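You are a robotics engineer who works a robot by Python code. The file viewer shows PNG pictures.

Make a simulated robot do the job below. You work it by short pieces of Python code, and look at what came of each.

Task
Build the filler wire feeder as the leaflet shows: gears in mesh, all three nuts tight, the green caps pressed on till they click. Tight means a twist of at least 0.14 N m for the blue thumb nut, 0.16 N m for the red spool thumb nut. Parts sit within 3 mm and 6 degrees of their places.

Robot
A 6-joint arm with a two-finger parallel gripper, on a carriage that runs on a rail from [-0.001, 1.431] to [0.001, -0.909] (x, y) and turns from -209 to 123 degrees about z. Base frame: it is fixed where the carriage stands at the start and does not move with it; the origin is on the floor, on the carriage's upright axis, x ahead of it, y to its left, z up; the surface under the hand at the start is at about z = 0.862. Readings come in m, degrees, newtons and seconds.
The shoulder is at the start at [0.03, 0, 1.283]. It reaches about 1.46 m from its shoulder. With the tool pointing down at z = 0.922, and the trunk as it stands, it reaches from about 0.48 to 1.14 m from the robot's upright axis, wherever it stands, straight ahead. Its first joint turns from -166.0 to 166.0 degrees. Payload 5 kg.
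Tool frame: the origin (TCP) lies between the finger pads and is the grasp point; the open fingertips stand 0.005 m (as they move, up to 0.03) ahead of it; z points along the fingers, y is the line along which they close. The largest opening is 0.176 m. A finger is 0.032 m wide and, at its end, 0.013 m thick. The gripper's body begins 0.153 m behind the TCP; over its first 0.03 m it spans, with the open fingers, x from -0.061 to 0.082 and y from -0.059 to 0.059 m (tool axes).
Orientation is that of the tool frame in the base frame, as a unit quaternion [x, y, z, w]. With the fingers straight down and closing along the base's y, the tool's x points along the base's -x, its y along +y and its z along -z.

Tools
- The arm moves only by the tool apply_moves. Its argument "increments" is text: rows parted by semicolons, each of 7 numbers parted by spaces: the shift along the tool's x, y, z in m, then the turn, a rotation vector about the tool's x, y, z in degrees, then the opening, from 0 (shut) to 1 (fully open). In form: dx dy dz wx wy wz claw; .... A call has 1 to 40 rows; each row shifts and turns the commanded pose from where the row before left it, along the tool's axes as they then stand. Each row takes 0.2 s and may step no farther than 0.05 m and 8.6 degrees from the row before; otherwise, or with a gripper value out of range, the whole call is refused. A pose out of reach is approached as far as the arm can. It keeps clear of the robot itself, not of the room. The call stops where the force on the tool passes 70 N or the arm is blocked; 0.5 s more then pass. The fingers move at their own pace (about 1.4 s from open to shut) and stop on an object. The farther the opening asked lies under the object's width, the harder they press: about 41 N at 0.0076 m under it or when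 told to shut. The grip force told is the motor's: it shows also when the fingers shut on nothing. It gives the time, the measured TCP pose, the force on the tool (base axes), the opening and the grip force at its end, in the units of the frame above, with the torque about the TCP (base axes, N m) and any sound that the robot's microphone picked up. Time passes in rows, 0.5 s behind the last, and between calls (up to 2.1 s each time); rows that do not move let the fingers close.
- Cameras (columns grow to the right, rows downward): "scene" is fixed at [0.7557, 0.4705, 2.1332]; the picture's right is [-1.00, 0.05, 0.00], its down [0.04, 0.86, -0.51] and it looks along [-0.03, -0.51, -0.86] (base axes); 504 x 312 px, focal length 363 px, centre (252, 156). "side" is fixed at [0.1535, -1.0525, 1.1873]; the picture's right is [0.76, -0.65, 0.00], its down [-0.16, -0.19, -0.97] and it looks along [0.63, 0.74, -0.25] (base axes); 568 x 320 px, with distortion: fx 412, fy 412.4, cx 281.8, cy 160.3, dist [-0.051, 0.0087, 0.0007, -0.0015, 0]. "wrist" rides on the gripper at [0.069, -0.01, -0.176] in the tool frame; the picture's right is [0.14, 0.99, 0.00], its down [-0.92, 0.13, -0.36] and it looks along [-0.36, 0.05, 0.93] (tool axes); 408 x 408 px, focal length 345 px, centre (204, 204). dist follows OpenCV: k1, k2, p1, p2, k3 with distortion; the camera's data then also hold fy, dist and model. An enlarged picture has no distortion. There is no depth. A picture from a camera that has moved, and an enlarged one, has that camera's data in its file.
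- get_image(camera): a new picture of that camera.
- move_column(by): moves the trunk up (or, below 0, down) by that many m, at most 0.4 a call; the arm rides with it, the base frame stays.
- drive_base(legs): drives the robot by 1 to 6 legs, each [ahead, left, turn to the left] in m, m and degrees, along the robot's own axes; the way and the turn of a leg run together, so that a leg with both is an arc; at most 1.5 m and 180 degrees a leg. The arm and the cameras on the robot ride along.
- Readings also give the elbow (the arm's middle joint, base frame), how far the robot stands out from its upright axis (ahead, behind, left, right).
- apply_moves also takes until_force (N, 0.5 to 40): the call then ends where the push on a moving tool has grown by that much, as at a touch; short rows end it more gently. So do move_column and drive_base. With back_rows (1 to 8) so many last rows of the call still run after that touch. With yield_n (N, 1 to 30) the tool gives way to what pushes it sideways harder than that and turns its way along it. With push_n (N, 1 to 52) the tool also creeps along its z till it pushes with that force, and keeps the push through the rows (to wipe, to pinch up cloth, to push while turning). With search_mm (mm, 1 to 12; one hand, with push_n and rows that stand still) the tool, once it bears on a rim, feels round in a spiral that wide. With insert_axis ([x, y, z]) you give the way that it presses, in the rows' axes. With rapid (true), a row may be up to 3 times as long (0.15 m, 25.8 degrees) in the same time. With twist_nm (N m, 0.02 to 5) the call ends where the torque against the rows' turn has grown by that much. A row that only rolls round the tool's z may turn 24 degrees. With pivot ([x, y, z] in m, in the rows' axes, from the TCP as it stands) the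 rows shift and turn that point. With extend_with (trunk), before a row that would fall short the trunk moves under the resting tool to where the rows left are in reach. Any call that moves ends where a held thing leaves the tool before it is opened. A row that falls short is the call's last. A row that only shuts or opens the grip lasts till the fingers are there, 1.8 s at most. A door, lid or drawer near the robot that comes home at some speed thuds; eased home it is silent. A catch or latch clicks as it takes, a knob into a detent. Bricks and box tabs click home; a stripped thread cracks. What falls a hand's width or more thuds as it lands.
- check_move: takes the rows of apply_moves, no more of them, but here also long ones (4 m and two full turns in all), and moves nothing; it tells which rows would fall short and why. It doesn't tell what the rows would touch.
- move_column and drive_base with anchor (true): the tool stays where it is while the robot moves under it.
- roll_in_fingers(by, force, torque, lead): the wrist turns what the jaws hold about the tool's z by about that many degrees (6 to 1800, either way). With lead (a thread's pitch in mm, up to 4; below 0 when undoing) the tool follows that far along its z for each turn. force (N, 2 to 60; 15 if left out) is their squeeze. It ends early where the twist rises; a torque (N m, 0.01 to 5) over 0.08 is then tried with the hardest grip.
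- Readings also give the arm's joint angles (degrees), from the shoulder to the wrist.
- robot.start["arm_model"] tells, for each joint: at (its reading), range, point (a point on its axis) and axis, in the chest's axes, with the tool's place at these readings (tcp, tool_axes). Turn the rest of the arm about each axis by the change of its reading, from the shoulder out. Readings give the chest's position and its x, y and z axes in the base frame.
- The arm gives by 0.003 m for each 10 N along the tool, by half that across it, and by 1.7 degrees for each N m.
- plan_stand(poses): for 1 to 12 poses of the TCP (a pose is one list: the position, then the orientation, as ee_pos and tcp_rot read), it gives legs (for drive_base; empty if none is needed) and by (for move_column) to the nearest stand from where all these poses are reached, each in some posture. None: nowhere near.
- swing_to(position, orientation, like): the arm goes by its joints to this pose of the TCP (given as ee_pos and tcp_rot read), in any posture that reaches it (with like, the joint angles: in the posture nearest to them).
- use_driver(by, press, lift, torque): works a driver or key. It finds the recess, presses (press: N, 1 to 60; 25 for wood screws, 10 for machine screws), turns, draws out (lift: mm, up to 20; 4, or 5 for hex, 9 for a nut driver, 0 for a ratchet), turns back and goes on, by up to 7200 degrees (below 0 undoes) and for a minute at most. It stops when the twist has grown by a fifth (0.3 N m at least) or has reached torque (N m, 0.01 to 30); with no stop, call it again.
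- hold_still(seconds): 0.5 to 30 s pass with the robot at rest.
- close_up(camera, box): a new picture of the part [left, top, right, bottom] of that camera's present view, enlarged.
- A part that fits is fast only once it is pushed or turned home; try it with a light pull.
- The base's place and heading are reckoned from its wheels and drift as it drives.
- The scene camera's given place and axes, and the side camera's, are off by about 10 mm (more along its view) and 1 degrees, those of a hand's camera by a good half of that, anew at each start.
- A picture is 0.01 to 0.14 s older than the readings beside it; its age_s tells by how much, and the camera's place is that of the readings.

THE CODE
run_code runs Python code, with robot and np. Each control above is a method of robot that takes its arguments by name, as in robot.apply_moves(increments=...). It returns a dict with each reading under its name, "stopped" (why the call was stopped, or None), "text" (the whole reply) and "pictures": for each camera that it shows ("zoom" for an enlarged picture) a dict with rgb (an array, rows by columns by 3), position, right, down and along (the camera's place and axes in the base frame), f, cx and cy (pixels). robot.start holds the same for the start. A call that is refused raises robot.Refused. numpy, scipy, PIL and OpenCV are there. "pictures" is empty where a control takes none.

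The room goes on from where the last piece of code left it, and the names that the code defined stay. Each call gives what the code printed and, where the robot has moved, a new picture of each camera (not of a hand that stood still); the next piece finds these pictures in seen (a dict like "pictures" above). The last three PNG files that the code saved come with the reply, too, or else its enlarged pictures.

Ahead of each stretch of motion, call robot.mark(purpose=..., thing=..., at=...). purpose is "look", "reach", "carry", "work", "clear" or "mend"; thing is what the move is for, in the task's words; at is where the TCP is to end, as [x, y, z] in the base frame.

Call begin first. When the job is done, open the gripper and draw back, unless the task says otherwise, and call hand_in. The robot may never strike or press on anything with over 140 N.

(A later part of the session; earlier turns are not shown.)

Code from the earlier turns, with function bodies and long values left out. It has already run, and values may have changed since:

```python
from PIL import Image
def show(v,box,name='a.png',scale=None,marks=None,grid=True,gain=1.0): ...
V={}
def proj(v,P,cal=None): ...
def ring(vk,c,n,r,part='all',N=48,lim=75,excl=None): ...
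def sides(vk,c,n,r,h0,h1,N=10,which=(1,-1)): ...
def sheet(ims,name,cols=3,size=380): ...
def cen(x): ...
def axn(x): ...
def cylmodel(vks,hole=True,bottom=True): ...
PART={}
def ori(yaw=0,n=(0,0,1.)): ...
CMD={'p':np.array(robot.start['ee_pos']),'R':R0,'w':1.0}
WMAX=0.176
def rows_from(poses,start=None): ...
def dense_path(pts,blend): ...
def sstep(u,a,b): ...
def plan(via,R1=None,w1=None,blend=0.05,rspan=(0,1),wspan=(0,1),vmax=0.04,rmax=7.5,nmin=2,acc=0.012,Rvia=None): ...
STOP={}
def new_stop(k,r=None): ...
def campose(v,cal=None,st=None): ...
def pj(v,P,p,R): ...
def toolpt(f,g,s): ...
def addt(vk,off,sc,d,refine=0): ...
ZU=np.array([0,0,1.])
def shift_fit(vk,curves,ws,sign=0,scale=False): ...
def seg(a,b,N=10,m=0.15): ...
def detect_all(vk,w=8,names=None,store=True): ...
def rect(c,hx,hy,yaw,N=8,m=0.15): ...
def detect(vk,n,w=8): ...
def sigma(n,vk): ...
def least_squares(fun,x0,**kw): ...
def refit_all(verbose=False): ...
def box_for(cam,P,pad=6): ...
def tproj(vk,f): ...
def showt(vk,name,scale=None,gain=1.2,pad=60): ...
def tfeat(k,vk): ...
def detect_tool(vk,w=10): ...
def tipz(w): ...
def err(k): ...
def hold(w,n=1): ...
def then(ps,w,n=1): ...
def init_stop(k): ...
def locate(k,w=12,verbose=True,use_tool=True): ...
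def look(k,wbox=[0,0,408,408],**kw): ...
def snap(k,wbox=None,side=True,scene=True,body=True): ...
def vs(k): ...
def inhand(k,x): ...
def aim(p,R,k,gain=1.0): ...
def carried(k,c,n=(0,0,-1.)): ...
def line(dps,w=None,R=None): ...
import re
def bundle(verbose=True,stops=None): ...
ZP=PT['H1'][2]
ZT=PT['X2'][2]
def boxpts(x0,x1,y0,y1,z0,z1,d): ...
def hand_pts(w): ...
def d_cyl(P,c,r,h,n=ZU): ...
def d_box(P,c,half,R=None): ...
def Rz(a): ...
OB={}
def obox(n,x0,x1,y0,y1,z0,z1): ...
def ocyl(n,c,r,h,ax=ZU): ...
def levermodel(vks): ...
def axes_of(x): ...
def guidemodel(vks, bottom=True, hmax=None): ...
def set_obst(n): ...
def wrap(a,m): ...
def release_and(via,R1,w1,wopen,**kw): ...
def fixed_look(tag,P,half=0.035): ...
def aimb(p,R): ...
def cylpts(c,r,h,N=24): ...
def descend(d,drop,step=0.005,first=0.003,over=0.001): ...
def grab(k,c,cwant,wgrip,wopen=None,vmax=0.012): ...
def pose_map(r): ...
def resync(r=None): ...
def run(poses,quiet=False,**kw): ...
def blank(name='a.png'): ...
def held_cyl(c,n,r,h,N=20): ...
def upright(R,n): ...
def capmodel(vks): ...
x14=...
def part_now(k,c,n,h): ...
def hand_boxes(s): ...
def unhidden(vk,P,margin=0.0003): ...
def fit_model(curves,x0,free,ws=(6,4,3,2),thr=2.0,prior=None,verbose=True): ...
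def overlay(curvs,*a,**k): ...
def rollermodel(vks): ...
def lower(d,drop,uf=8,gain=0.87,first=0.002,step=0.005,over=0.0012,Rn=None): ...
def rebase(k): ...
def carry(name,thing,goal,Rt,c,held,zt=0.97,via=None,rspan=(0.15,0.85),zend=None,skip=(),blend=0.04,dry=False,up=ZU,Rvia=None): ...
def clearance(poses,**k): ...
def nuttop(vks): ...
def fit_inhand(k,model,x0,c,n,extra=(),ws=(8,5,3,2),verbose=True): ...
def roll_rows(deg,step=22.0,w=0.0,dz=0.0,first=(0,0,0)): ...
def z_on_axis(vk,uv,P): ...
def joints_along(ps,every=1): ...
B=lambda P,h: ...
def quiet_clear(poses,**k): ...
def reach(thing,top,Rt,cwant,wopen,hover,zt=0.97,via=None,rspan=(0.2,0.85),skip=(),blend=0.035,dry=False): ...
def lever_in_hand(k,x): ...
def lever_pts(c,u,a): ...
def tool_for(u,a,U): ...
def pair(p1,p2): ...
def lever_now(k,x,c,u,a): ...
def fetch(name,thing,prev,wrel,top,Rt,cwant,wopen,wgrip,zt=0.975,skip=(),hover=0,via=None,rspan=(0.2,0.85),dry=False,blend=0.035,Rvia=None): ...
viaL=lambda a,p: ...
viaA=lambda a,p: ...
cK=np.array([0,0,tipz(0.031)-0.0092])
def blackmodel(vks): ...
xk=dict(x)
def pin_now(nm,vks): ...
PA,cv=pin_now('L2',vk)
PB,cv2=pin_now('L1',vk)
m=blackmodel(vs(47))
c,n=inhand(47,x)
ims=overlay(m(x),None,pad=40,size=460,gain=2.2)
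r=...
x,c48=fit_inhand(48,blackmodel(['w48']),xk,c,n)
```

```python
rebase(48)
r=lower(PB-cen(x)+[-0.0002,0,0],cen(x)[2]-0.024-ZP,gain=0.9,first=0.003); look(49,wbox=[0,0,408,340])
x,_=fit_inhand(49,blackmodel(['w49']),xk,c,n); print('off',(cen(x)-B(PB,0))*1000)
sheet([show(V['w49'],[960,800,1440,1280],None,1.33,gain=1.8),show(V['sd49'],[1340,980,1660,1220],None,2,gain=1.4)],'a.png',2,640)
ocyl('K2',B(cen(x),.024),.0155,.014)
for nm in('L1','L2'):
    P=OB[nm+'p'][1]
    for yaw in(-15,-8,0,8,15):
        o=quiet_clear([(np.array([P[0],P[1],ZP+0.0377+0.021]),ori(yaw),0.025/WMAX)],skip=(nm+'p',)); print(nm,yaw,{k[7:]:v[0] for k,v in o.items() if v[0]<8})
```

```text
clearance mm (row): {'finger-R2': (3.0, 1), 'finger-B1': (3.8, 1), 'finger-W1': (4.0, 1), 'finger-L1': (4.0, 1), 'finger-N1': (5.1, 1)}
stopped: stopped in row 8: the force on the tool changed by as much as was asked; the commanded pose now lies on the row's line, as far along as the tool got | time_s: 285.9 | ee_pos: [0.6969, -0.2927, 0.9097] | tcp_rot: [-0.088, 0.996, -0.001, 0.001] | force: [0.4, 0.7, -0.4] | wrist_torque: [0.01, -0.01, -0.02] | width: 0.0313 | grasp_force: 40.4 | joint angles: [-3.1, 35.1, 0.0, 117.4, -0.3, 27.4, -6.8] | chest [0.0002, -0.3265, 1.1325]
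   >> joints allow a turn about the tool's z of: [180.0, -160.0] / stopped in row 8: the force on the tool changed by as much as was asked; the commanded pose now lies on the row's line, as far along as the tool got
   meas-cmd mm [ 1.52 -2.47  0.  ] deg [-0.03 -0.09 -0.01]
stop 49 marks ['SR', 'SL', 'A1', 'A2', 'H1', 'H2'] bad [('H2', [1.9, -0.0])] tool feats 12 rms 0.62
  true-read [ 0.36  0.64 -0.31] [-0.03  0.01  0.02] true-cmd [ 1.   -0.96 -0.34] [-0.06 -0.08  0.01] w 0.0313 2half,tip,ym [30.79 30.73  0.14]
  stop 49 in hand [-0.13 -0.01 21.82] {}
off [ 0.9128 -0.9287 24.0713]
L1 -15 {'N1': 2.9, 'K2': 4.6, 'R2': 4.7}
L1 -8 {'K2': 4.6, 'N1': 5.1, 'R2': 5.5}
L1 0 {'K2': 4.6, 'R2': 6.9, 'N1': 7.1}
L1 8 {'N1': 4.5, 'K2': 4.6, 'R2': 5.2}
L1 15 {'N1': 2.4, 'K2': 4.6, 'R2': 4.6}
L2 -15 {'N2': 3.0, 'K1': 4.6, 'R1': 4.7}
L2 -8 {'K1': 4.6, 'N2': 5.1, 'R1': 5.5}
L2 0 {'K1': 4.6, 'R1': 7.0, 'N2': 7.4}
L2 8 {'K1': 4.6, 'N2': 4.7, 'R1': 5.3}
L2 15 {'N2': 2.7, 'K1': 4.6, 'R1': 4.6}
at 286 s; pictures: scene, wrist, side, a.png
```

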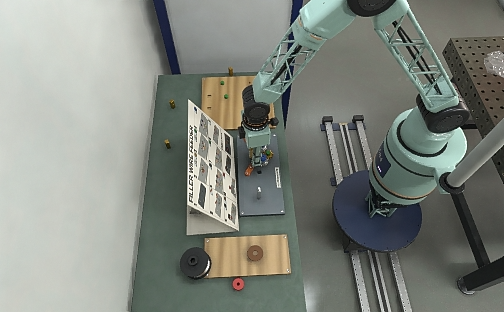

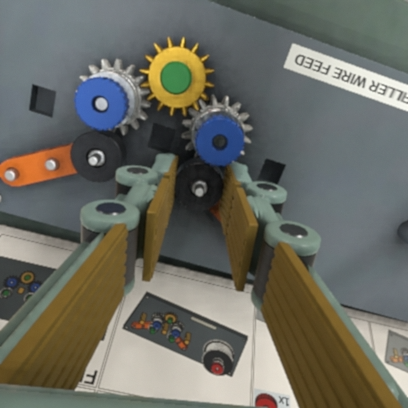

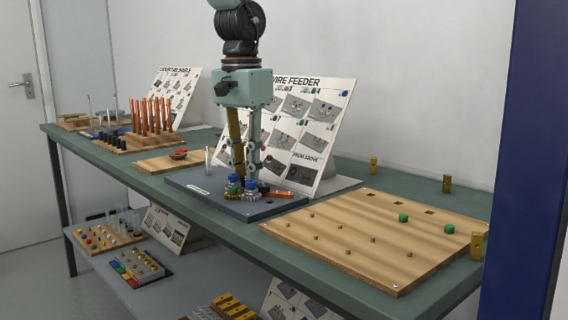

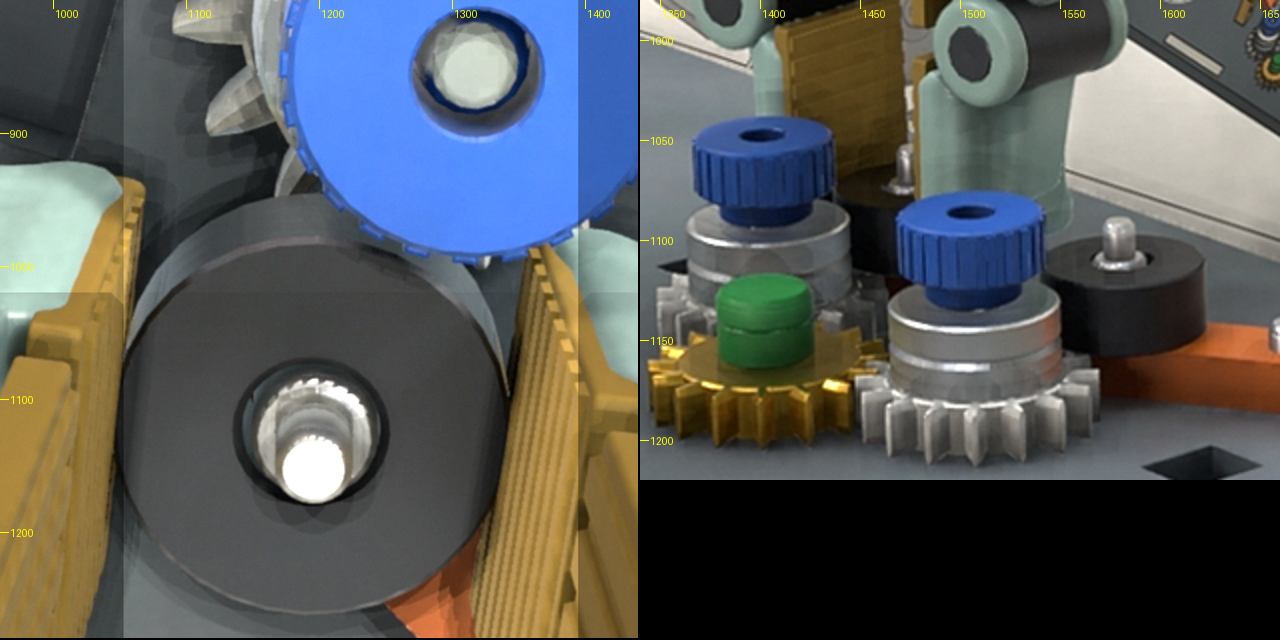

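```python
rebase(49); BIAS={'p':np.array([0.0003,-0.0005,0.0]),'r':np.zeros(3)}
cCp=np.array([0,0,0.0298-0.009]); c1=cen(PART['C1']); c1[2]=ZT+0.0128
r=fetch('C1','green cap','second black roller',0.0375,c1,ori(0),cCp,0.028,0.0,skip=('K2',),via=lambda a,p:[[a[0],a[1],0.978],[0.73,-0.47,0.978],[p[0],p[1],0.965],p],blend=[0.035,0.1,0.04]); assert 0.015<r['width']<0.020
look(50,wbox=[60,60,340,340])
xc=dict(x14); xc.update(zip('xyz',c1)); xc.update(tx=0,ty=0)
mC=lambda k:(lambda x:capmodel([f'w{k}'])(x)+cylmodel([f'sd{k}'],False)(x))
x=fit_model(capmodel(['w50']),xc,['x','y'],ws=(24,12,6),verbose=False); x=fit_model(mC(50),x,['x','y','z'],ws=(6,4,3,2)); c,n=inhand(50,x)
overlay(mC(50)(x),'a.png',pad=40,size=460,gain=1.6)
def pin_now(nm,vks,ws=(6,4,3,2)):
    P=OB[nm+'p'][1].copy(); x=dict(zip('xyz',P))
    def f(x):
        c=cen(x); out=[]
        for vk in vks:
            out.append(ring(vk,c-[0,0,.0003],ZU,0.0023,'far',N=32,lim=88)); out.append(sides(vk,c,ZU,0.003,-0.0015,-0.0058,N=10))
        return out
    x=fit_model(f,x,['x','y'],ws=ws); print(nm,'pin moved',(cen(x)-P)*1000); return cen(x),f(x)
OB['L2p']=('c',B(OB['K1'][1],.032),.005,.022,ZU); OB['L1p']=('c',B(OB['K2'][1],.032),.005,.022,ZU)
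vk=fixed_look('t',[0.7,-0.324,0.885],0.05)
PA,ca=pin_now('L2',vk,(3,2)); PB,cb=pin_now('L1',vk,(3,2)); overlay(ca+cb,'b.png',pad=20,size=640,gain=1.2)
```

```text
rows 17
  clearance mm (row): {'finger-B1': (3.0, 1), 'finger-tray': (3.3, 18), 'finger-R2': (3.7, 1), 'finger-C1': (4.8, 17), 'finger-W1': (5.0, 1), 'finger-L1': (5.0, 1), 'finger-N1': (5.7, 1), 'finger-L1p': (10.6, 1), 'finger-K1': (12.0, 1)}
  joints end [ 22.5  46.   92.9   0.   41.1 -22.4   0. ] min|q5| 27.4 max step [3.1 2.3 3.7 0.  2.7 2.9] max err 0.0 q7 range [-22.  -7.]
  clearance mm (row): {'finger-tray': (3.3, 1), 'finger-C1': (5.3, 1)}
stopped: None | time_s: 290.9 | ee_pos: [0.8066, -0.649, 0.8931] | tcp_rot: [0.002, 1.0, -0.001, -0.001] | force: [-0.3, 1.1, 0.4] | wrist_torque: [0.0, 0.0, -0.02] | width: 0.0172 | grasp_force: 40.7 | joint angles: [22.4, 46.0, 0.0, 93.1, -0.2, 40.9, -22.1] | chest [0.0002, -0.3265, 1.1325]
   >> mean force: [0.04, 0.26, 0.05] / joints allow a turn about the tool's z of: [190.0, -150.0]
   meas-cmd mm [-0.52 -1.84  0.07] deg [-0.11  0.11 -0.23]
stop 50 marks [] bad [] tool feats 12 rms 0.37
  true-read [ 0.25 -0.42 -0.68] [-0.07 -0.03  0.04] true-cmd [-1.14 -1.39 -0.64] [-0.18  0.09 -0.18] w 0.0172 2half,tip,ym [16.63 29.69  0.09]
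{'x': 808.16, 'y': -649.55, 'z': 872.87, 'r': 8.65, 'h': 12.8, 'rh': 0.0, 'tx': 0.0, 'ty': 0.0, 'rt': 7.47, 'ht': 0.37} mad px 0.52
  in hand: centre mm [-1.34 -0.07 19.55] axis off deg [ 0.09 -0.18]
{'x': 697.96, 'y': -356.57, 'z': 895.5} mad px 0.21
L2 pin moved [-0.2569  0.166   0.    ]
{'x': 697.47, 'y': -291.89, 'z': 895.5} mad px 0.2
L1 pin moved [0.0369 0.2191 0.    ]
at 291 s; pictures: scene, wrist, side, a.png, b.png
```

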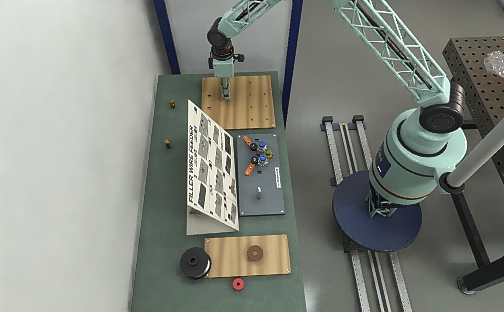

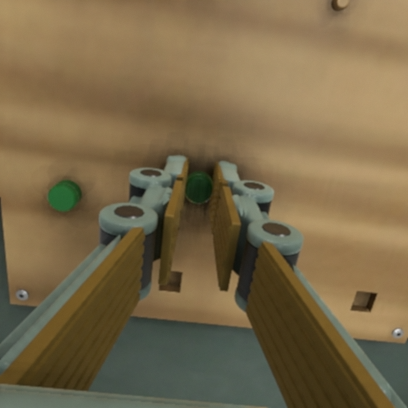

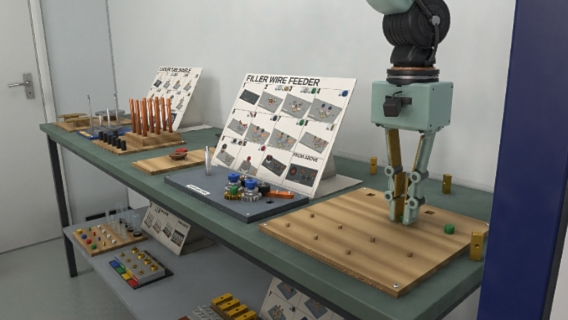

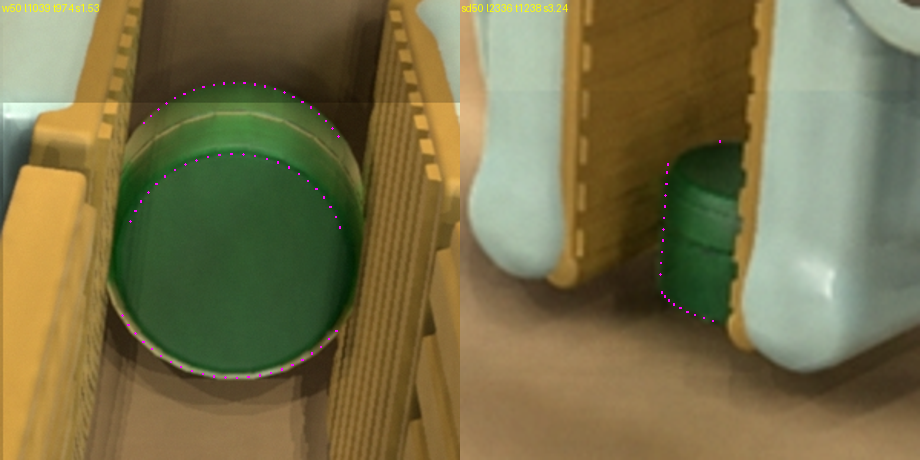

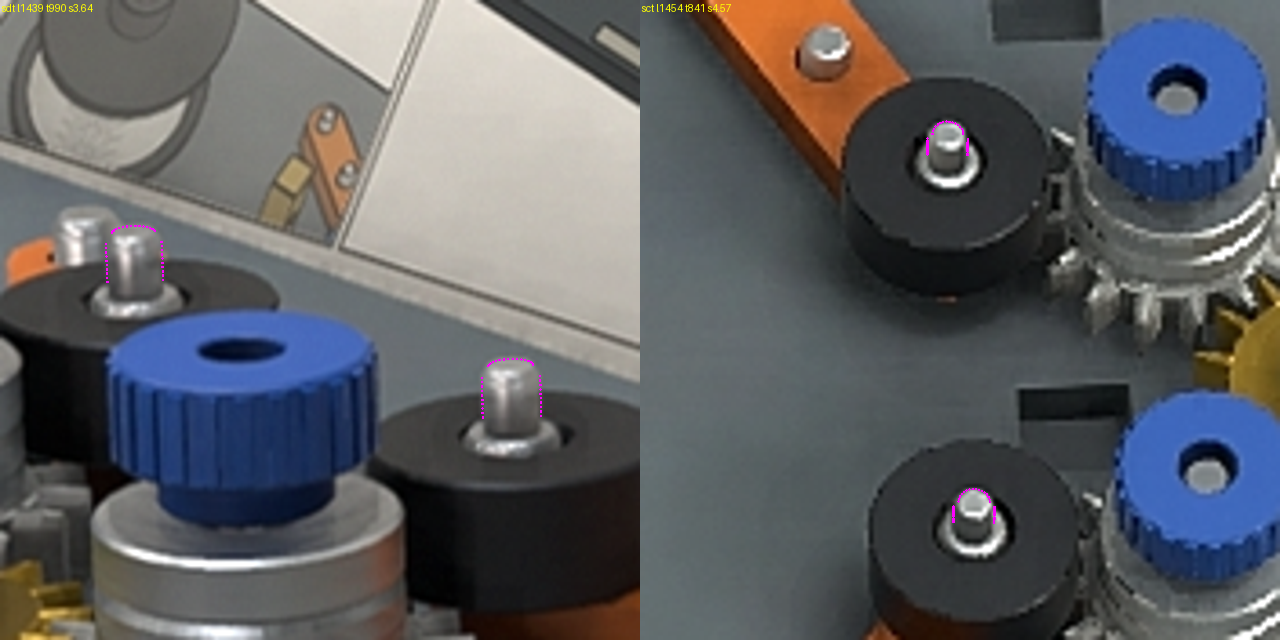

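```python
OB['L2p']=('c',PA,.003,.008,ZU); OB['L1p']=('c',PB,.003,.008,ZU)
_,c=fit_inhand(50,capmodel(['w50']),xc,np.array([-0.0015,0,0.0199]),n)
rebase(50); BIAS={'p':np.array([-0.0005,0.0012,0.0005]),'r':np.zeros(3)}
r=carry('C1','green cap',PA+[0,0,0.0045+0.0128],upright(STOP[50]['R'],n),c,cylpts(c,.0087,.013),zt=0.975,zend=ZP+0.058); look(51)
x,c51=fit_inhand(51,capmodel(['w51']),xc,c,n); b=cen(x)-axn(x)*0.0128; print('off',(b-PA)*1000)
sheet([show(V[vk],[1060,980,1320,1260],None,2.3,gain=1.8) for vk in('w50','w51')]+[show(V['sd51'],[1500,1000,1660,1160],None,4,gain=1.4)],'a.png',3,600)
```

```text
stop 50 in hand [-1.4  -0.03 19.9 ] {}
rows 17
  clearance mm (row): {'held-tray': (0.4, 1), 'finger-tray': (3.7, 1), 'finger-N2': (5.4, 17), 'held-L2p': (5.8, 17), 'finger-L2p': (8.5, 17), 'held-K1': (11.8, 17)}
  joints end [  2.6  33.3 116.8  -0.4  30.   -2.1   0. ] min|q5| 30.0 max step [2.7 2.2 3.5 0.1 2.3 2.7] max err 0.0 q7 range [-22.  -2.]
stopped: None | time_s: 294.8 | ee_pos: [0.6981, -0.357, 0.9338] | tcp_rot: [0.002, 1.0, -0.001, 0.0] | force: [-0.2, 0.0, -0.3] | wrist_torque: [-0.02, 0.0, -0.04] | width: 0.0172 | grasp_force: 40.6 | joint angles: [2.4, 33.3, 0.0, 116.7, -0.3, 30.0, -2.0] | chest [0.0, -0.3265, 1.1325]
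   >> joints allow a turn about the tool's z of: [170.0, -170.0]
   meas-cmd mm [ 1.88 -0.2   1.62] deg [ 0.07 -0.09 -0.04]
stop 51 marks ['P1', 'SR', 'SL', 'B1', 'B2', 'H1', 'H2', 'H3'] bad [('SR', [-0.3, 1.8])] tool feats 12 rms 0.84
  true-read [-0.49  0.58 -0.53] [-0.01  0.07  0.05] true-cmd [0.51 1.25 1.07] [ 0.05 -0.02  0.01] w 0.0172 2half,tip,ym [16.45 29.84  0.07]
  stop 51 in hand [-1.18 -0.   19.9 ] {}
off [0.7991 0.1113 5.0724]
at 295 s; pictures: scene, wrist, side, a.png
```

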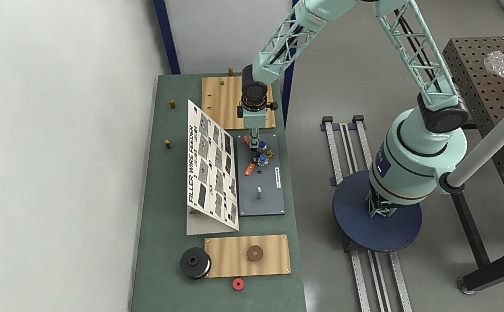

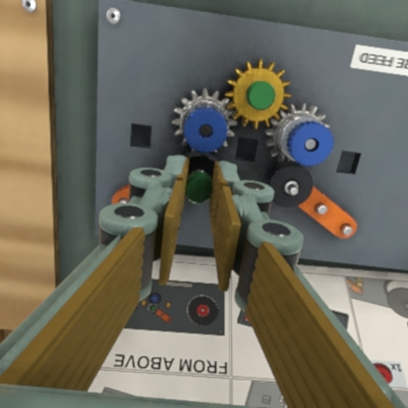

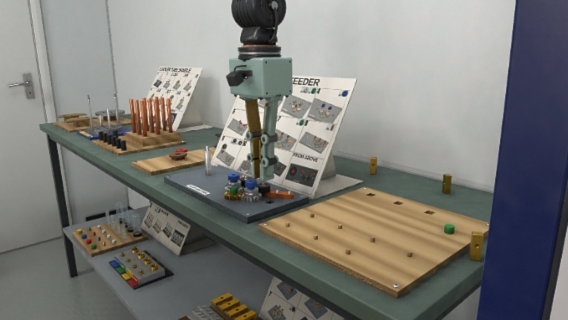

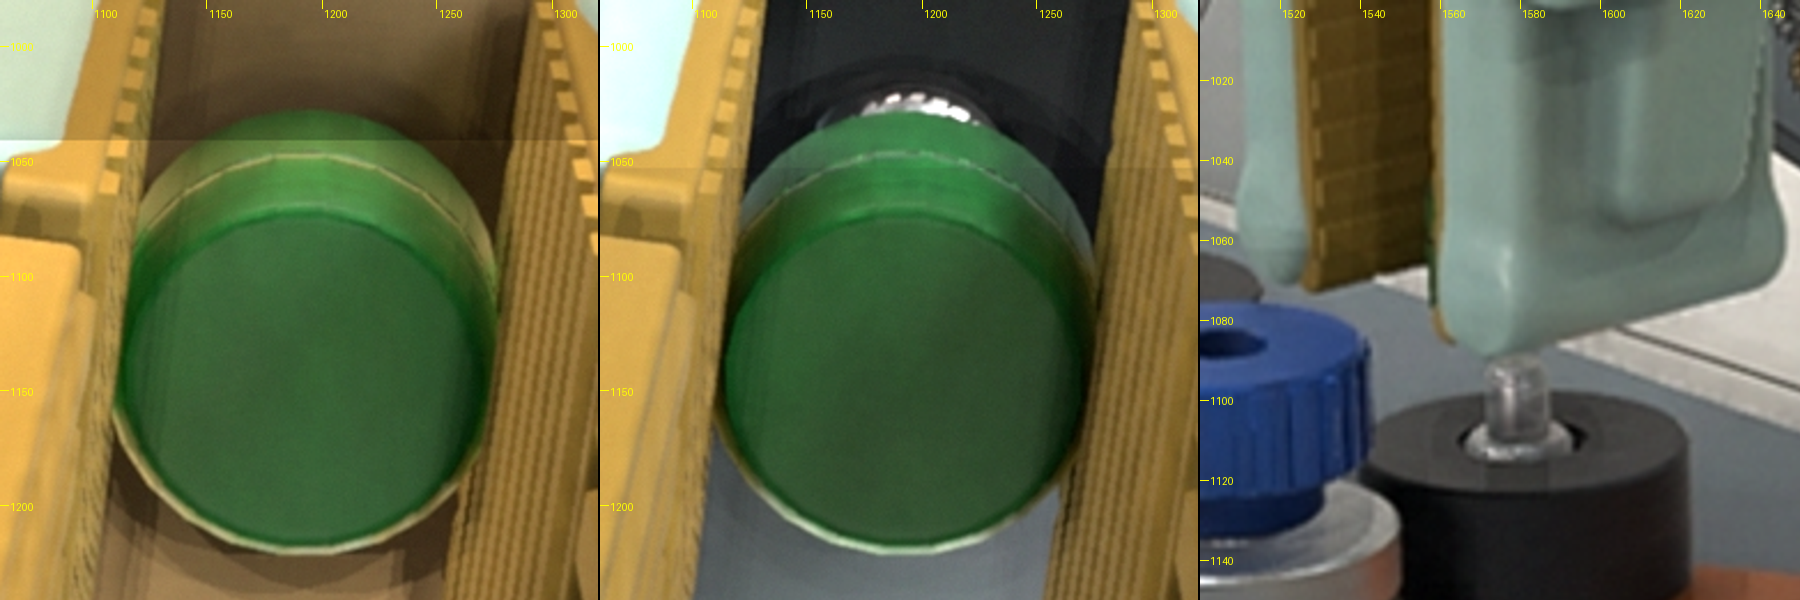

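```python
rebase(51); b=part_now(51,c,n,0.0128)
r=lower(PA-b+[-0.0003,0,0],b[2]-(ZP+0.0248),uf=6,gain=0.9,first=0.002,step=0.003,over=0.001); look(52,wbox=[0,0,408,340])
print('bottom',(part_now(52,c,n,0.0128)-B(PA,0))*1000)
sheet([show(V['w52'],[1060,980,1320,1260],None,2.3,gain=1.8),show(V['sd52'],[1500,1000,1660,1160],None,4,gain=1.4)],'a.png',2,600)
```

```text
clearance mm (row): {'finger-K1': (3.0, 1), 'finger-R1': (4.3, 1), 'finger-N2': (5.1, 1), 'finger-L2p': (5.6, 1)}
stopped: stopped in row 5: the force on the tool changed by as much as was asked; the commanded pose now lies on the row's line, as far along as the tool got | time_s: 296.5 | ee_pos: [0.6969, -0.3564, 0.923] | tcp_rot: [0.002, 1.0, -0.001, -0.001] | force: [0.2, 1.0, 0.4] | wrist_torque: [0.01, 0.01, 0.0] | width: 0.0172 | grasp_force: 40.2 | joint angles: [2.4, 34.1, 0.0, 117.1, -0.3, 28.9, -2.0] | chest [0.0001, -0.3265, 1.1325]
   >> joints allow a turn about the tool's z of: [170.0, -170.0] / stopped in row 5: the force on the tool changed by as much as was asked; the commanded pose now lies on the row's line, as far along as the tool got
   meas-cmd mm [ 1.36 -0.78  0.  ] deg [ 0.01  0.05 -0.05]
stop 52 marks ['P1', 'SR', 'SL', 'B1', 'B2', 'H1', 'H2', 'H3'] bad [] tool feats 12 rms 0.58
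  true-read [-0.53 -0.43 -0.66] [-0.04 -0.05  0.05] true-cmd [-0.05 -0.34 -0.68] [-0.03 -0.   -0.01] w 0.0172 2half,tip,ym [16.71 29.78 -0.03]
bottom [-0.2112 -0.3455 26.141 ]
at 297 s; pictures: scene, wrist, side, a.png
```

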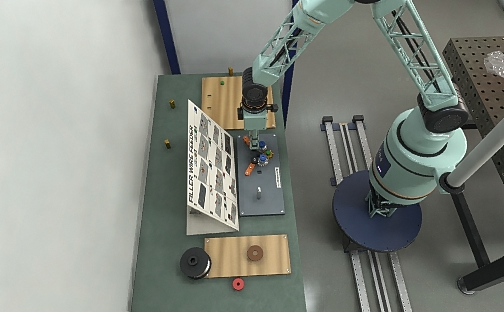

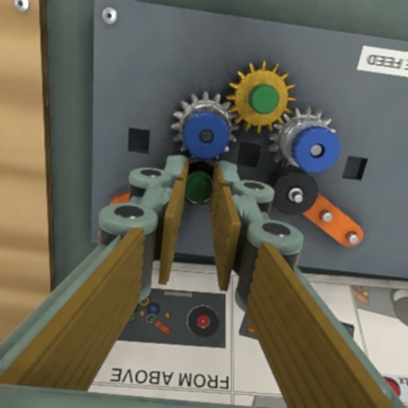

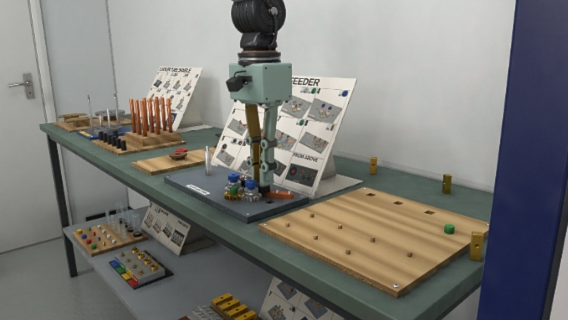

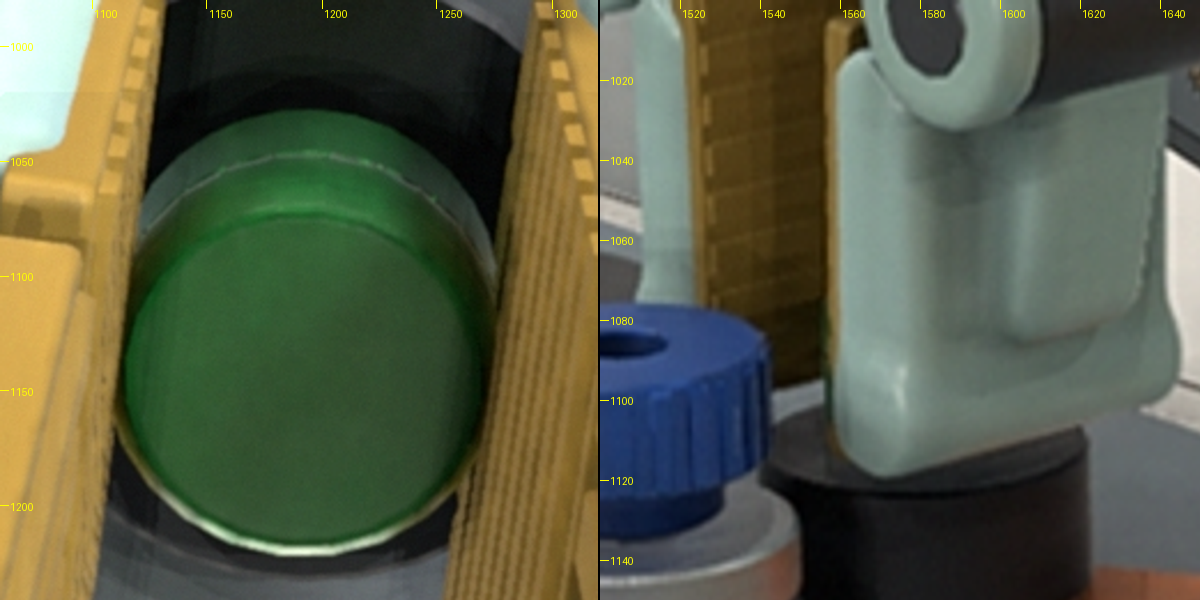

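```python
robot.mark(purpose='work',thing='green cap',at=[float(CMD['p'][0]),float(CMD['p'][1]),float(CMD['p'][2]-0.002)])
ps=line([[0,0,-z] for z in np.arange(0.0012,0.0105,0.0012)])
r=run(ps,until_force=25); look(53,wbox=[0,0,408,340]); print('bottom',(part_now(53,c,n,0.0128)-B(PA,0))*1000)
sheet([show(V['w53'],[1060,980,1320,1260],None,2.3,gain=1.8),show(V['sd53'],[1500,1000,1660,1160],None,4,gain=1.4)],'a.png',2,600)
```

```text
stopped: None | time_s: 298.4 | ee_pos: [0.6958, -0.356, 0.9212] | tcp_rot: [0.002, 1.0, -0.001, 0.0] | force: [-2.3, -0.3, 25.7] | wrist_torque: [-0.04, 0.04, -0.01] | width: 0.0172 | grasp_force: 40.8 | joint angles: [2.4, 34.3, 0.0, 117.1, -0.2, 28.6, -2.1] | chest [-0.0019, -0.3272, 1.1326]
   >> joints allow a turn about the tool's z of: [170.0, -170.0] / heard: snap
   meas-cmd mm [ 0.26 -0.38  7.8 ] deg [ 0.01 -0.07 -0.05]
stop 53 marks ['P1', 'SR', 'SL', 'B1', 'B2', 'H1', 'H2', 'H3'] bad [] tool feats 12 rms 0.49
  true-read [ 0.51 -0.42 -0.34] [ 0.06 -0.03  0.06] true-cmd [-0.11  0.07  7.44] [ 0.07 -0.1   0.01] w 0.0172 2half,tip,ym [16.47 29.76  0.11]
bottom [-0.2232  0.1203 24.665 ]
at 298 s; pictures: scene, wrist, side, a.png
```

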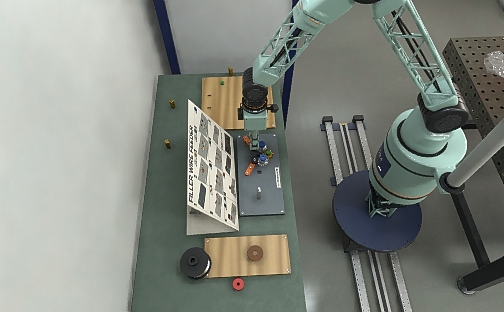

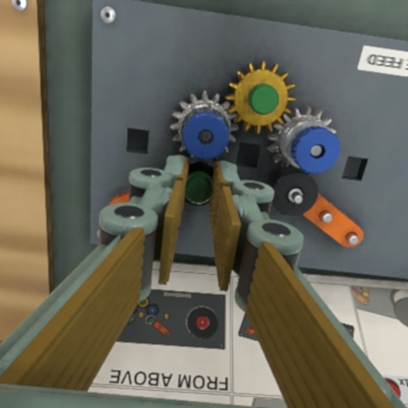

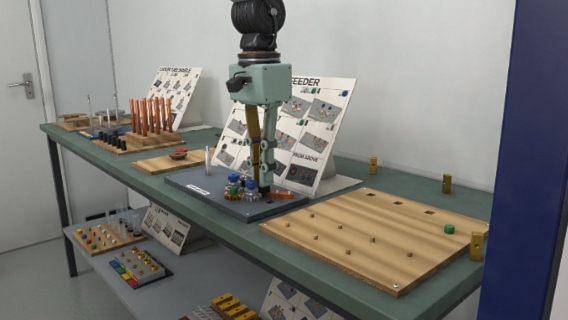

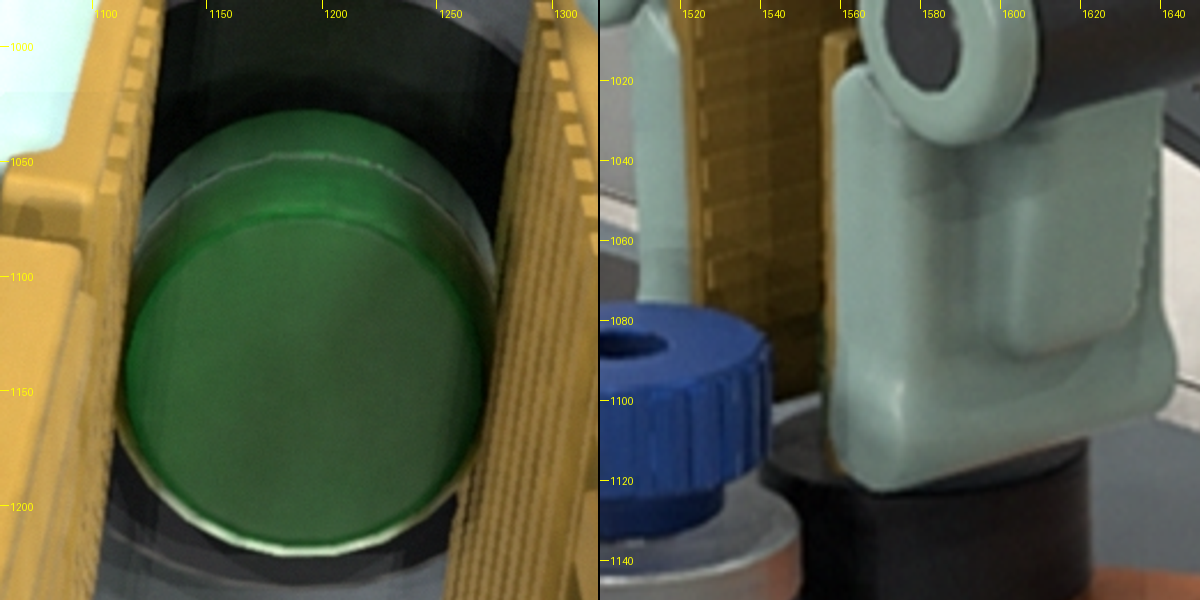

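```python
r=run(line([[0,0,0.0035],[0,0,0.0068]])); ocyl('C1',B(PA,.0375),.0087,.013); OB.pop('L2p')
BIAS={'p':np.array([-0.0008,-0.001,-0.0005]),'r':np.zeros(3)}
c2=cen(PART['C2']); c2[2]=ZT+0.0128
r=fetch('C2','last green cap','green cap',0.025,c2,ori(0),cCp,0.028,0.0,skip=('C1',),via=lambda a,p:[[a[0],a[1],0.978],[p[0],p[1],0.97],p],blend=[0.035,0.04]); assert 0.015<r['width']<0.020
look(54,wbox=[60,60,340,340])
s=STOP[54]; c=s['R'].inv().apply(c2-s['p']); n=s['R'].inv().apply(ZU); print(c)
_,c=fit_inhand(54,capmodel(['w54']),xc,np.array([c[0],0,c[2]-0.0003]),n,ws=(12,6,3,2))
ims=overlay(mC(54)(_),None,pad=40,size=460,gain=1.6)
rebase(54); BIAS={'p':np.array([0.0003,0.0012,0.0008]),'r':np.zeros(3)}
r=carry('C2','last green cap',PB+[0,0,0.0045+0.0128],upright(STOP[54]['R'],n),c,cylpts(c,.0087,.013),zt=0.978,zend=ZP+0.058,via=lambda a,p:[[a[0],a[1],0.97],[0.73,-0.47,0.98],[p[0],p[1],0.98],p],blend=[0.04,0.1,0.03]); look(55)
x,c55=fit_inhand(55,capmodel(['w55']),xc,c,n); b=part_now(55,c,n,0.0128); print('off',(b-PB)*1000)
sheet(ims+[show(V[vk],[1060,980,1320,1260],None,1.7,gain=1.8) for vk in('w54','w55')],'a.png',2,460)
```

```text
stopped: None | time_s: 299.1 | ee_pos: [0.6958, -0.3562, 0.9214] | tcp_rot: [0.001, 1.0, 0.0, -0.001] | force: [-1.1, 3.5, 1.8] | wrist_torque: [0.1, 0.02, 0.02] | width: 0.0172 | grasp_force: 41.1 | joint angles: [2.5, 34.2, 0.0, 117.1, 0.0, 28.8, -2.4] | chest [0.0008, -0.3271, 1.1343]
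   >> joints allow a turn about the tool's z of: [170.0, -170.0]
   meas-cmd mm [ 0.26 -0.58  1.2 ] deg [0.13 0.05 0.06]
rows 17
  clearance mm (row): {'finger-K1': (2.5, 1), 'finger-tray': (3.8, 18), 'finger-C2': (4.2, 17), 'finger-R1': (4.8, 1), 'finger-N2': (5.7, 1), 'finger-A1': (11.3, 1)}
  joints end [ 27.   49.6  84.5   0.   45.9 -27.    0. ] min|q5| 28.8 max step [2.9 2.3 4.2 0.3 2.5 2.9] max err 0.0 q7 range [-27.  -2.]
  clearance mm (row): {'finger-tray': (3.3, 1), 'finger-C2': (5.2, 1)}
stopped: None | time_s: 304.4 | ee_pos: [0.827, -0.7346, 0.8928] | tcp_rot: [0.0, 1.0, 0.001, -0.001] | force: [-0.2, 0.2, 0.2] | wrist_torque: [-0.01, 0.03, -0.03] | width: 0.0174 | grasp_force: 40.6 | joint angles: [27.1, 49.7, 0.0, 84.1, 0.2, 46.4, -27.2] | chest [0.0009, -0.3272, 1.1345]
   >> mean force: [0.22, 0.01, -0.5] / joints allow a turn about the tool's z of: [200.0, -140.0]
   meas-cmd mm [ 1.96 -2.42 -0.73] deg [ 0.11  0.11 -0.  ]
stop 54 marks [] bad [] tool feats 10 rms 0.36
  true-read [ 0.03  0.13 -0.17] [ 0.03 -0.04 -0.  ] true-cmd [ 1.11 -1.42 -0.93] [ 0.15  0.08 -0.  ] w 0.0174 2half,tip,ym [16.75 29.67  0.05]
[0.0019 0.0004 0.0204]
  stop 54 in hand [ 1.99  0.06 20.08] {}
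rows 20
  clearance mm (row): {'held-tray': (0.4, 1), 'finger-tray': (3.9, 1), 'held-L1p': (5.7, 20), 'finger-N1': (6.9, 20), 'finger-L1p': (8.4, 20), 'held-N1': (11.3, 19), 'held-K2': (11.5, 20)}
  joints end [ -2.8  33.6 116.6   0.3  29.9   2.6   0. ] min|q5| 29.9 max step [3.3 2.5 4.5 0.1 2.4 3.3] max err 0.0 q7 range [-27.   3.]
stopped: None | time_s: 308.9 | ee_pos: [0.6989, -0.2915, 0.9297] | tcp_rot: [0.001, 1.0, 0.002, -0.001] | force: [-0.8, 0.3, 0.0] | wrist_torque: [0.04, -0.02, 0.02] | width: 0.0174 | grasp_force: 40.5 | joint angles: [-3.0, 33.6, 0.0, 116.6, 0.5, 29.8, 2.6] | chest [0.0009, -0.3272, 1.1345]
   >> joints allow a turn about the tool's z of: [170.0, -170.0]
   meas-cmd mm [ 0.59  0.82 -2.35] deg [ 0.08  0.04 -0.11]
stop 55 marks ['P2', 'SR', 'SL', 'A1', 'A2', 'H1', 'H2', 'H3'] bad [('SL', [-0.4, 1.7])] tool feats 12 rms 0.63
  true-read [-0.44  0.05  0.32] [ 0.02 -0.04  0.05] true-cmd [-0.72  1.74 -2.05] [ 0.1   0.   -0.06] w 0.0174 2half,tip,ym [16.4  29.75  0.05]
  stop 55 in hand [ 2.25 -0.03 20.08] {}
off [-1.0245  0.6037  1.6476]
at 309 s; pictures: scene, wrist, side, a.png
```

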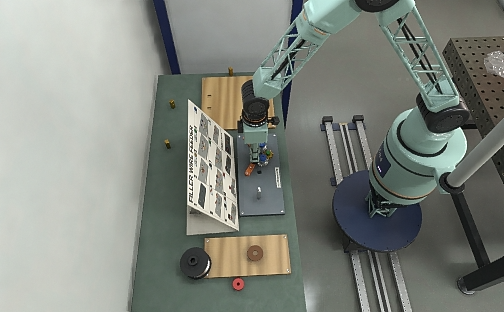

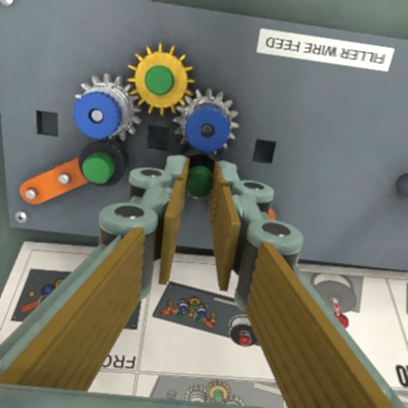

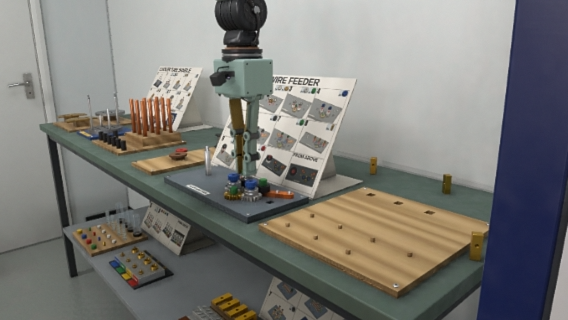

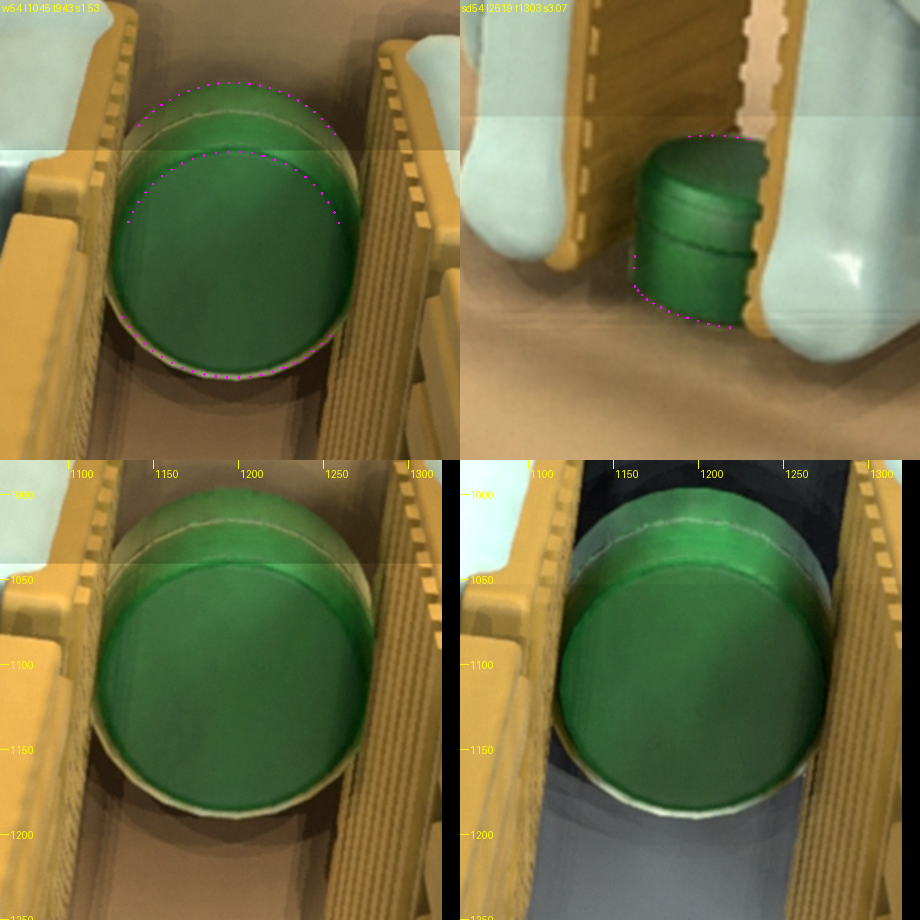

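```python
rebase(55)
r=lower(PB-b,b[2]-(ZP+0.0248),uf=6,gain=0.6,first=0.0005,step=0.0025,over=0.001); look(56,wbox=[0,0,408,340])
bb=(part_now(56,c,n,0.0128)-B(PB,0))*1000; print('bottom',bb)
sheet([show(V['w56'],[1060,980,1320,1260],None,2.3,gain=1.8),show(V['sd56'],[1400,970,1560,1130],None,4,gain=1.4)],'a.png',2,600)
```

```text
clearance mm (row): {'finger-K2': (3.1, 1), 'finger-L1p': (5.5, 1), 'finger-R2': (6.2, 1), 'finger-N1': (7.3, 1)}
stopped: stopped in row 5: the force on the tool changed by as much as was asked; the commanded pose now lies on the row's line, as far along as the tool got | time_s: 310.7 | ee_pos: [0.6987, -0.2923, 0.9225] | tcp_rot: [0.0, 1.0, 0.001, 0.0] | force: [1.3, 0.2, 0.6] | wrist_torque: [0.01, 0.0, 0.0] | width: 0.0174 | grasp_force: 40.3 | joint angles: [-2.9, 34.2, 0.0, 116.8, 0.5, 29.0, 2.6] | chest [0.0008, -0.3272, 1.1345]
   >> joints allow a turn about the tool's z of: [170.0, -170.0] / stopped in row 5: the force on the tool changed by as much as was asked; the commanded pose now lies on the row's line, as far along as the tool got
   meas-cmd mm [ 0.5  -1.36  0.  ] deg [-0.14 -0.08  0.06]
stop 56 marks ['P2', 'SR', 'SL', 'A1', 'A2', 'H1', 'H2', 'H3'] bad [] tool feats 12 rms 0.52
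  true-read [-0.09  0.48  0.05] [ 0.09  0.03 -0.02] true-cmd [-0.46 -0.    0.03] [-0.05 -0.04  0.04] w 0.0174 2half,tip,ym [16.54 29.72 -0.02]
bottom [-0.8479  0.2113 26.1793]
at 311 s; pictures: scene, wrist, side, a.png
```

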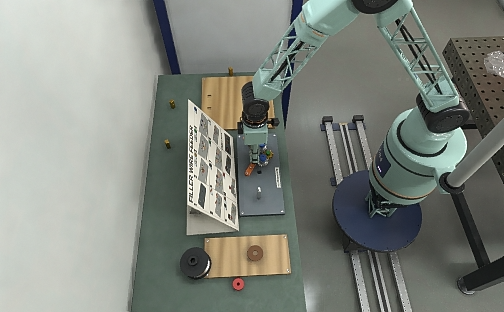

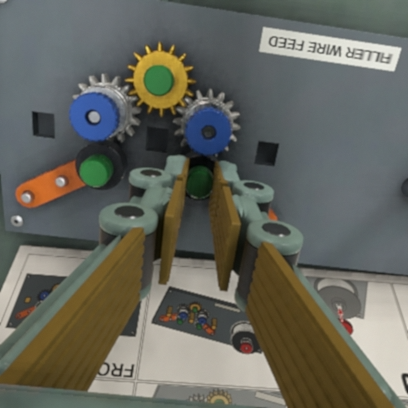

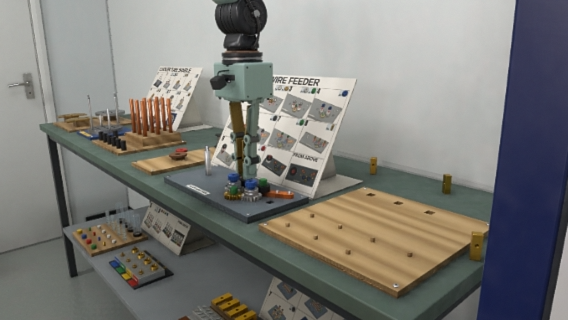

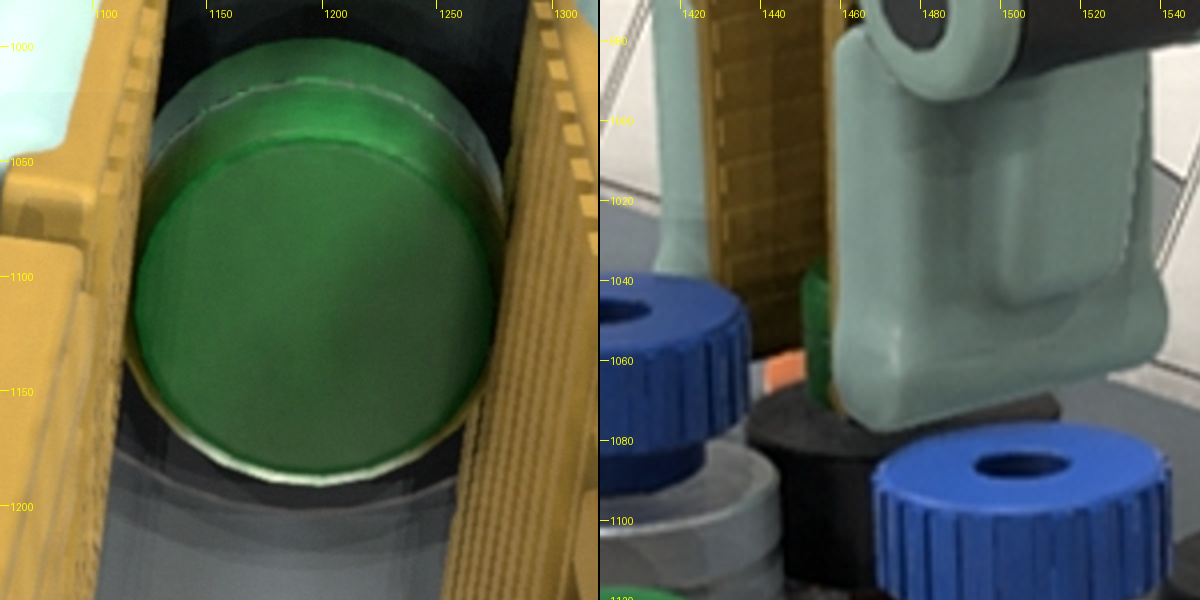

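```python
robot.mark(purpose='work',thing='last green cap',at=[float(CMD['p'][0]),float(CMD['p'][1]),float(CMD['p'][2]-0.002)])
r=run(line([[0,0,-z] for z in np.arange(0.0012,0.0105,0.0012)]),until_force=25)
print(r['text'])
look(57)
print('cap bottom rel PB',np.round((part_now(57,c,n,0.0128)-B(PB,0))*1000,1) if not isinstance(part_now(57,c,n,0.0128),tuple) else part_now(57,c,n,0.0128))
```

```text
stopped: None | time_s: 312.6 | ee_pos: [0.6982, -0.2915, 0.9227] | tcp_rot: [0.001, 1.0, 0.004, 0.003] | force: [0.6, 0.4, 24.2] | wrist_torque: [-0.03, 0.06, 0.02] | width: 0.0174 | grasp_force: 40.9 | joint angles: [-3.0, 34.3, 0.0, 117.0, 0.5, 28.5, 2.6] | chest [-0.0007, -0.3284, 1.1335]
   >> joints allow a turn about the tool's z of: [170.0, -170.0] / heard: snap
   meas-cmd mm [-0.   -0.56  9.8 ] deg [ 0.21 -0.42 -0.05]
time_s: 312.6
ee_pos: [0.6982, -0.2915, 0.9227]
tcp_rot: [0.001, 1.0, 0.004, 0.003]
force: [0.6, 0.4, 24.2]
wrist_torque: [-0.03, 0.06, 0.02]
width: 0.0174
grasp_force: 40.9
joint angles: [-3.0, 34.3, 0.0, 117.0, 0.5, 28.5, 2.6]
elbow: [0.4324, -0.3087, 1.6442]
joints allow a turn about the tool's z of: [170.0, -170.0]
trunk travel left (down, up): [-0.1, 0.25]
robot x, y, heading: [-0.001, -0.3303, 0.0]
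stands out: [0.759, 0.247, 1.988, 0.812]
chest position: [-0.0007, -0.3284, 1.1335]
chest axes: [[1.0, -0.0002, 0.0008], [0.0002, 1.0, 0.0], [-0.0008, 0.0, 1.0]]
heard: snap
stop 57 marks ['P2', 'SR', 'A1', 'A2', 'H1', 'H2', 'H3'] bad [] tool feats 12 rms 0.52
  true-read [ 0.58 -0.18 -1.41] [-0.2   0.08  0.06] true-cmd [-0.3   0.14  8.37] [ 0.01 -0.34  0.  ] w 0.0174 2half,tip,ym [16.56 29.76 -0.01]
cap bottom rel PB [-0.5  0.4 24.9]
at 313 s; pictures: scene, wrist, side, 3114_zoom.png, 3115_zoom.png, 3116_zoom.png
```

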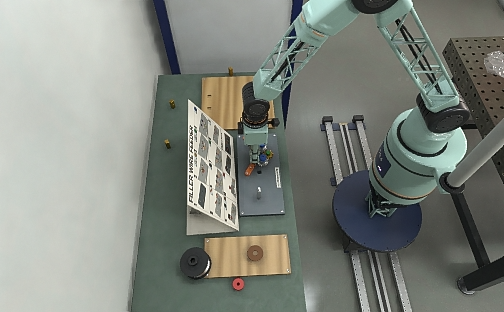

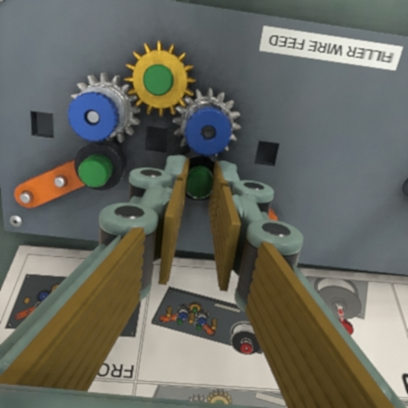

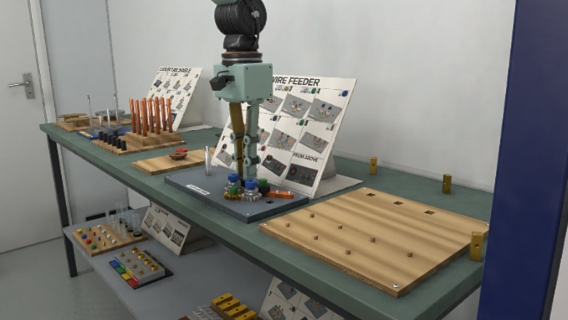

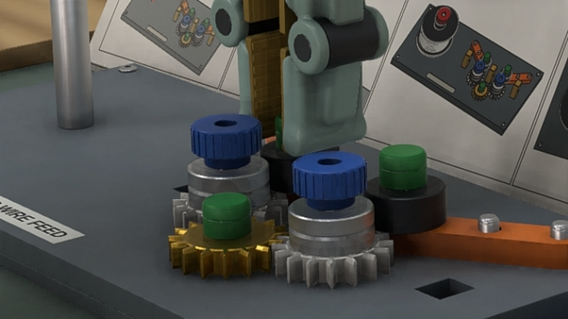

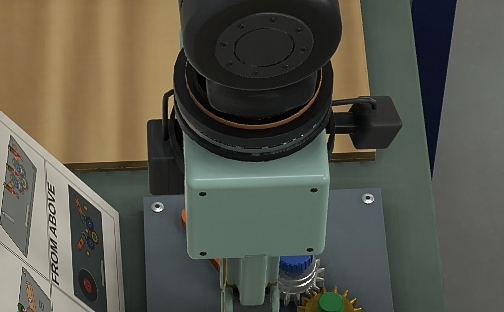

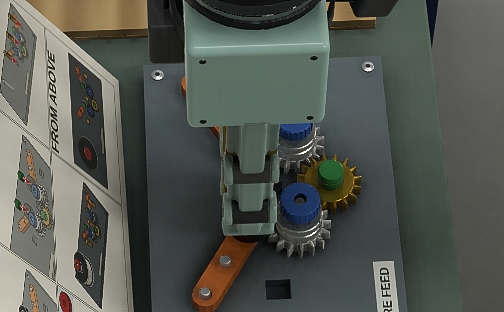

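```python
ims=[]
for q in('Q1','Q2','Q3'):
    vk=fixed_look(q+'b',cen(PART[q])-[0,0,0.02],0.035)
    for k in vk:
        uv=proj(k,cen(PART[q])-[0,0,0.022]); h=110 if k.startswith('sd') else 70
        if q=='Q1' and k.startswith('sd'): h=160
        ims.append(show(V[k],[uv[0]-h,uv[1]-h,uv[0]+h,uv[1]+h],name=None,scale=200/h,grid=False))
W=Image.new('RGB',(1200,800))
for i,im in enumerate(ims): W.paste(im,((i//2)*400,(i%2)*400))
W.save('a.png')
```

```text
at 313 s; pictures: a.png
```

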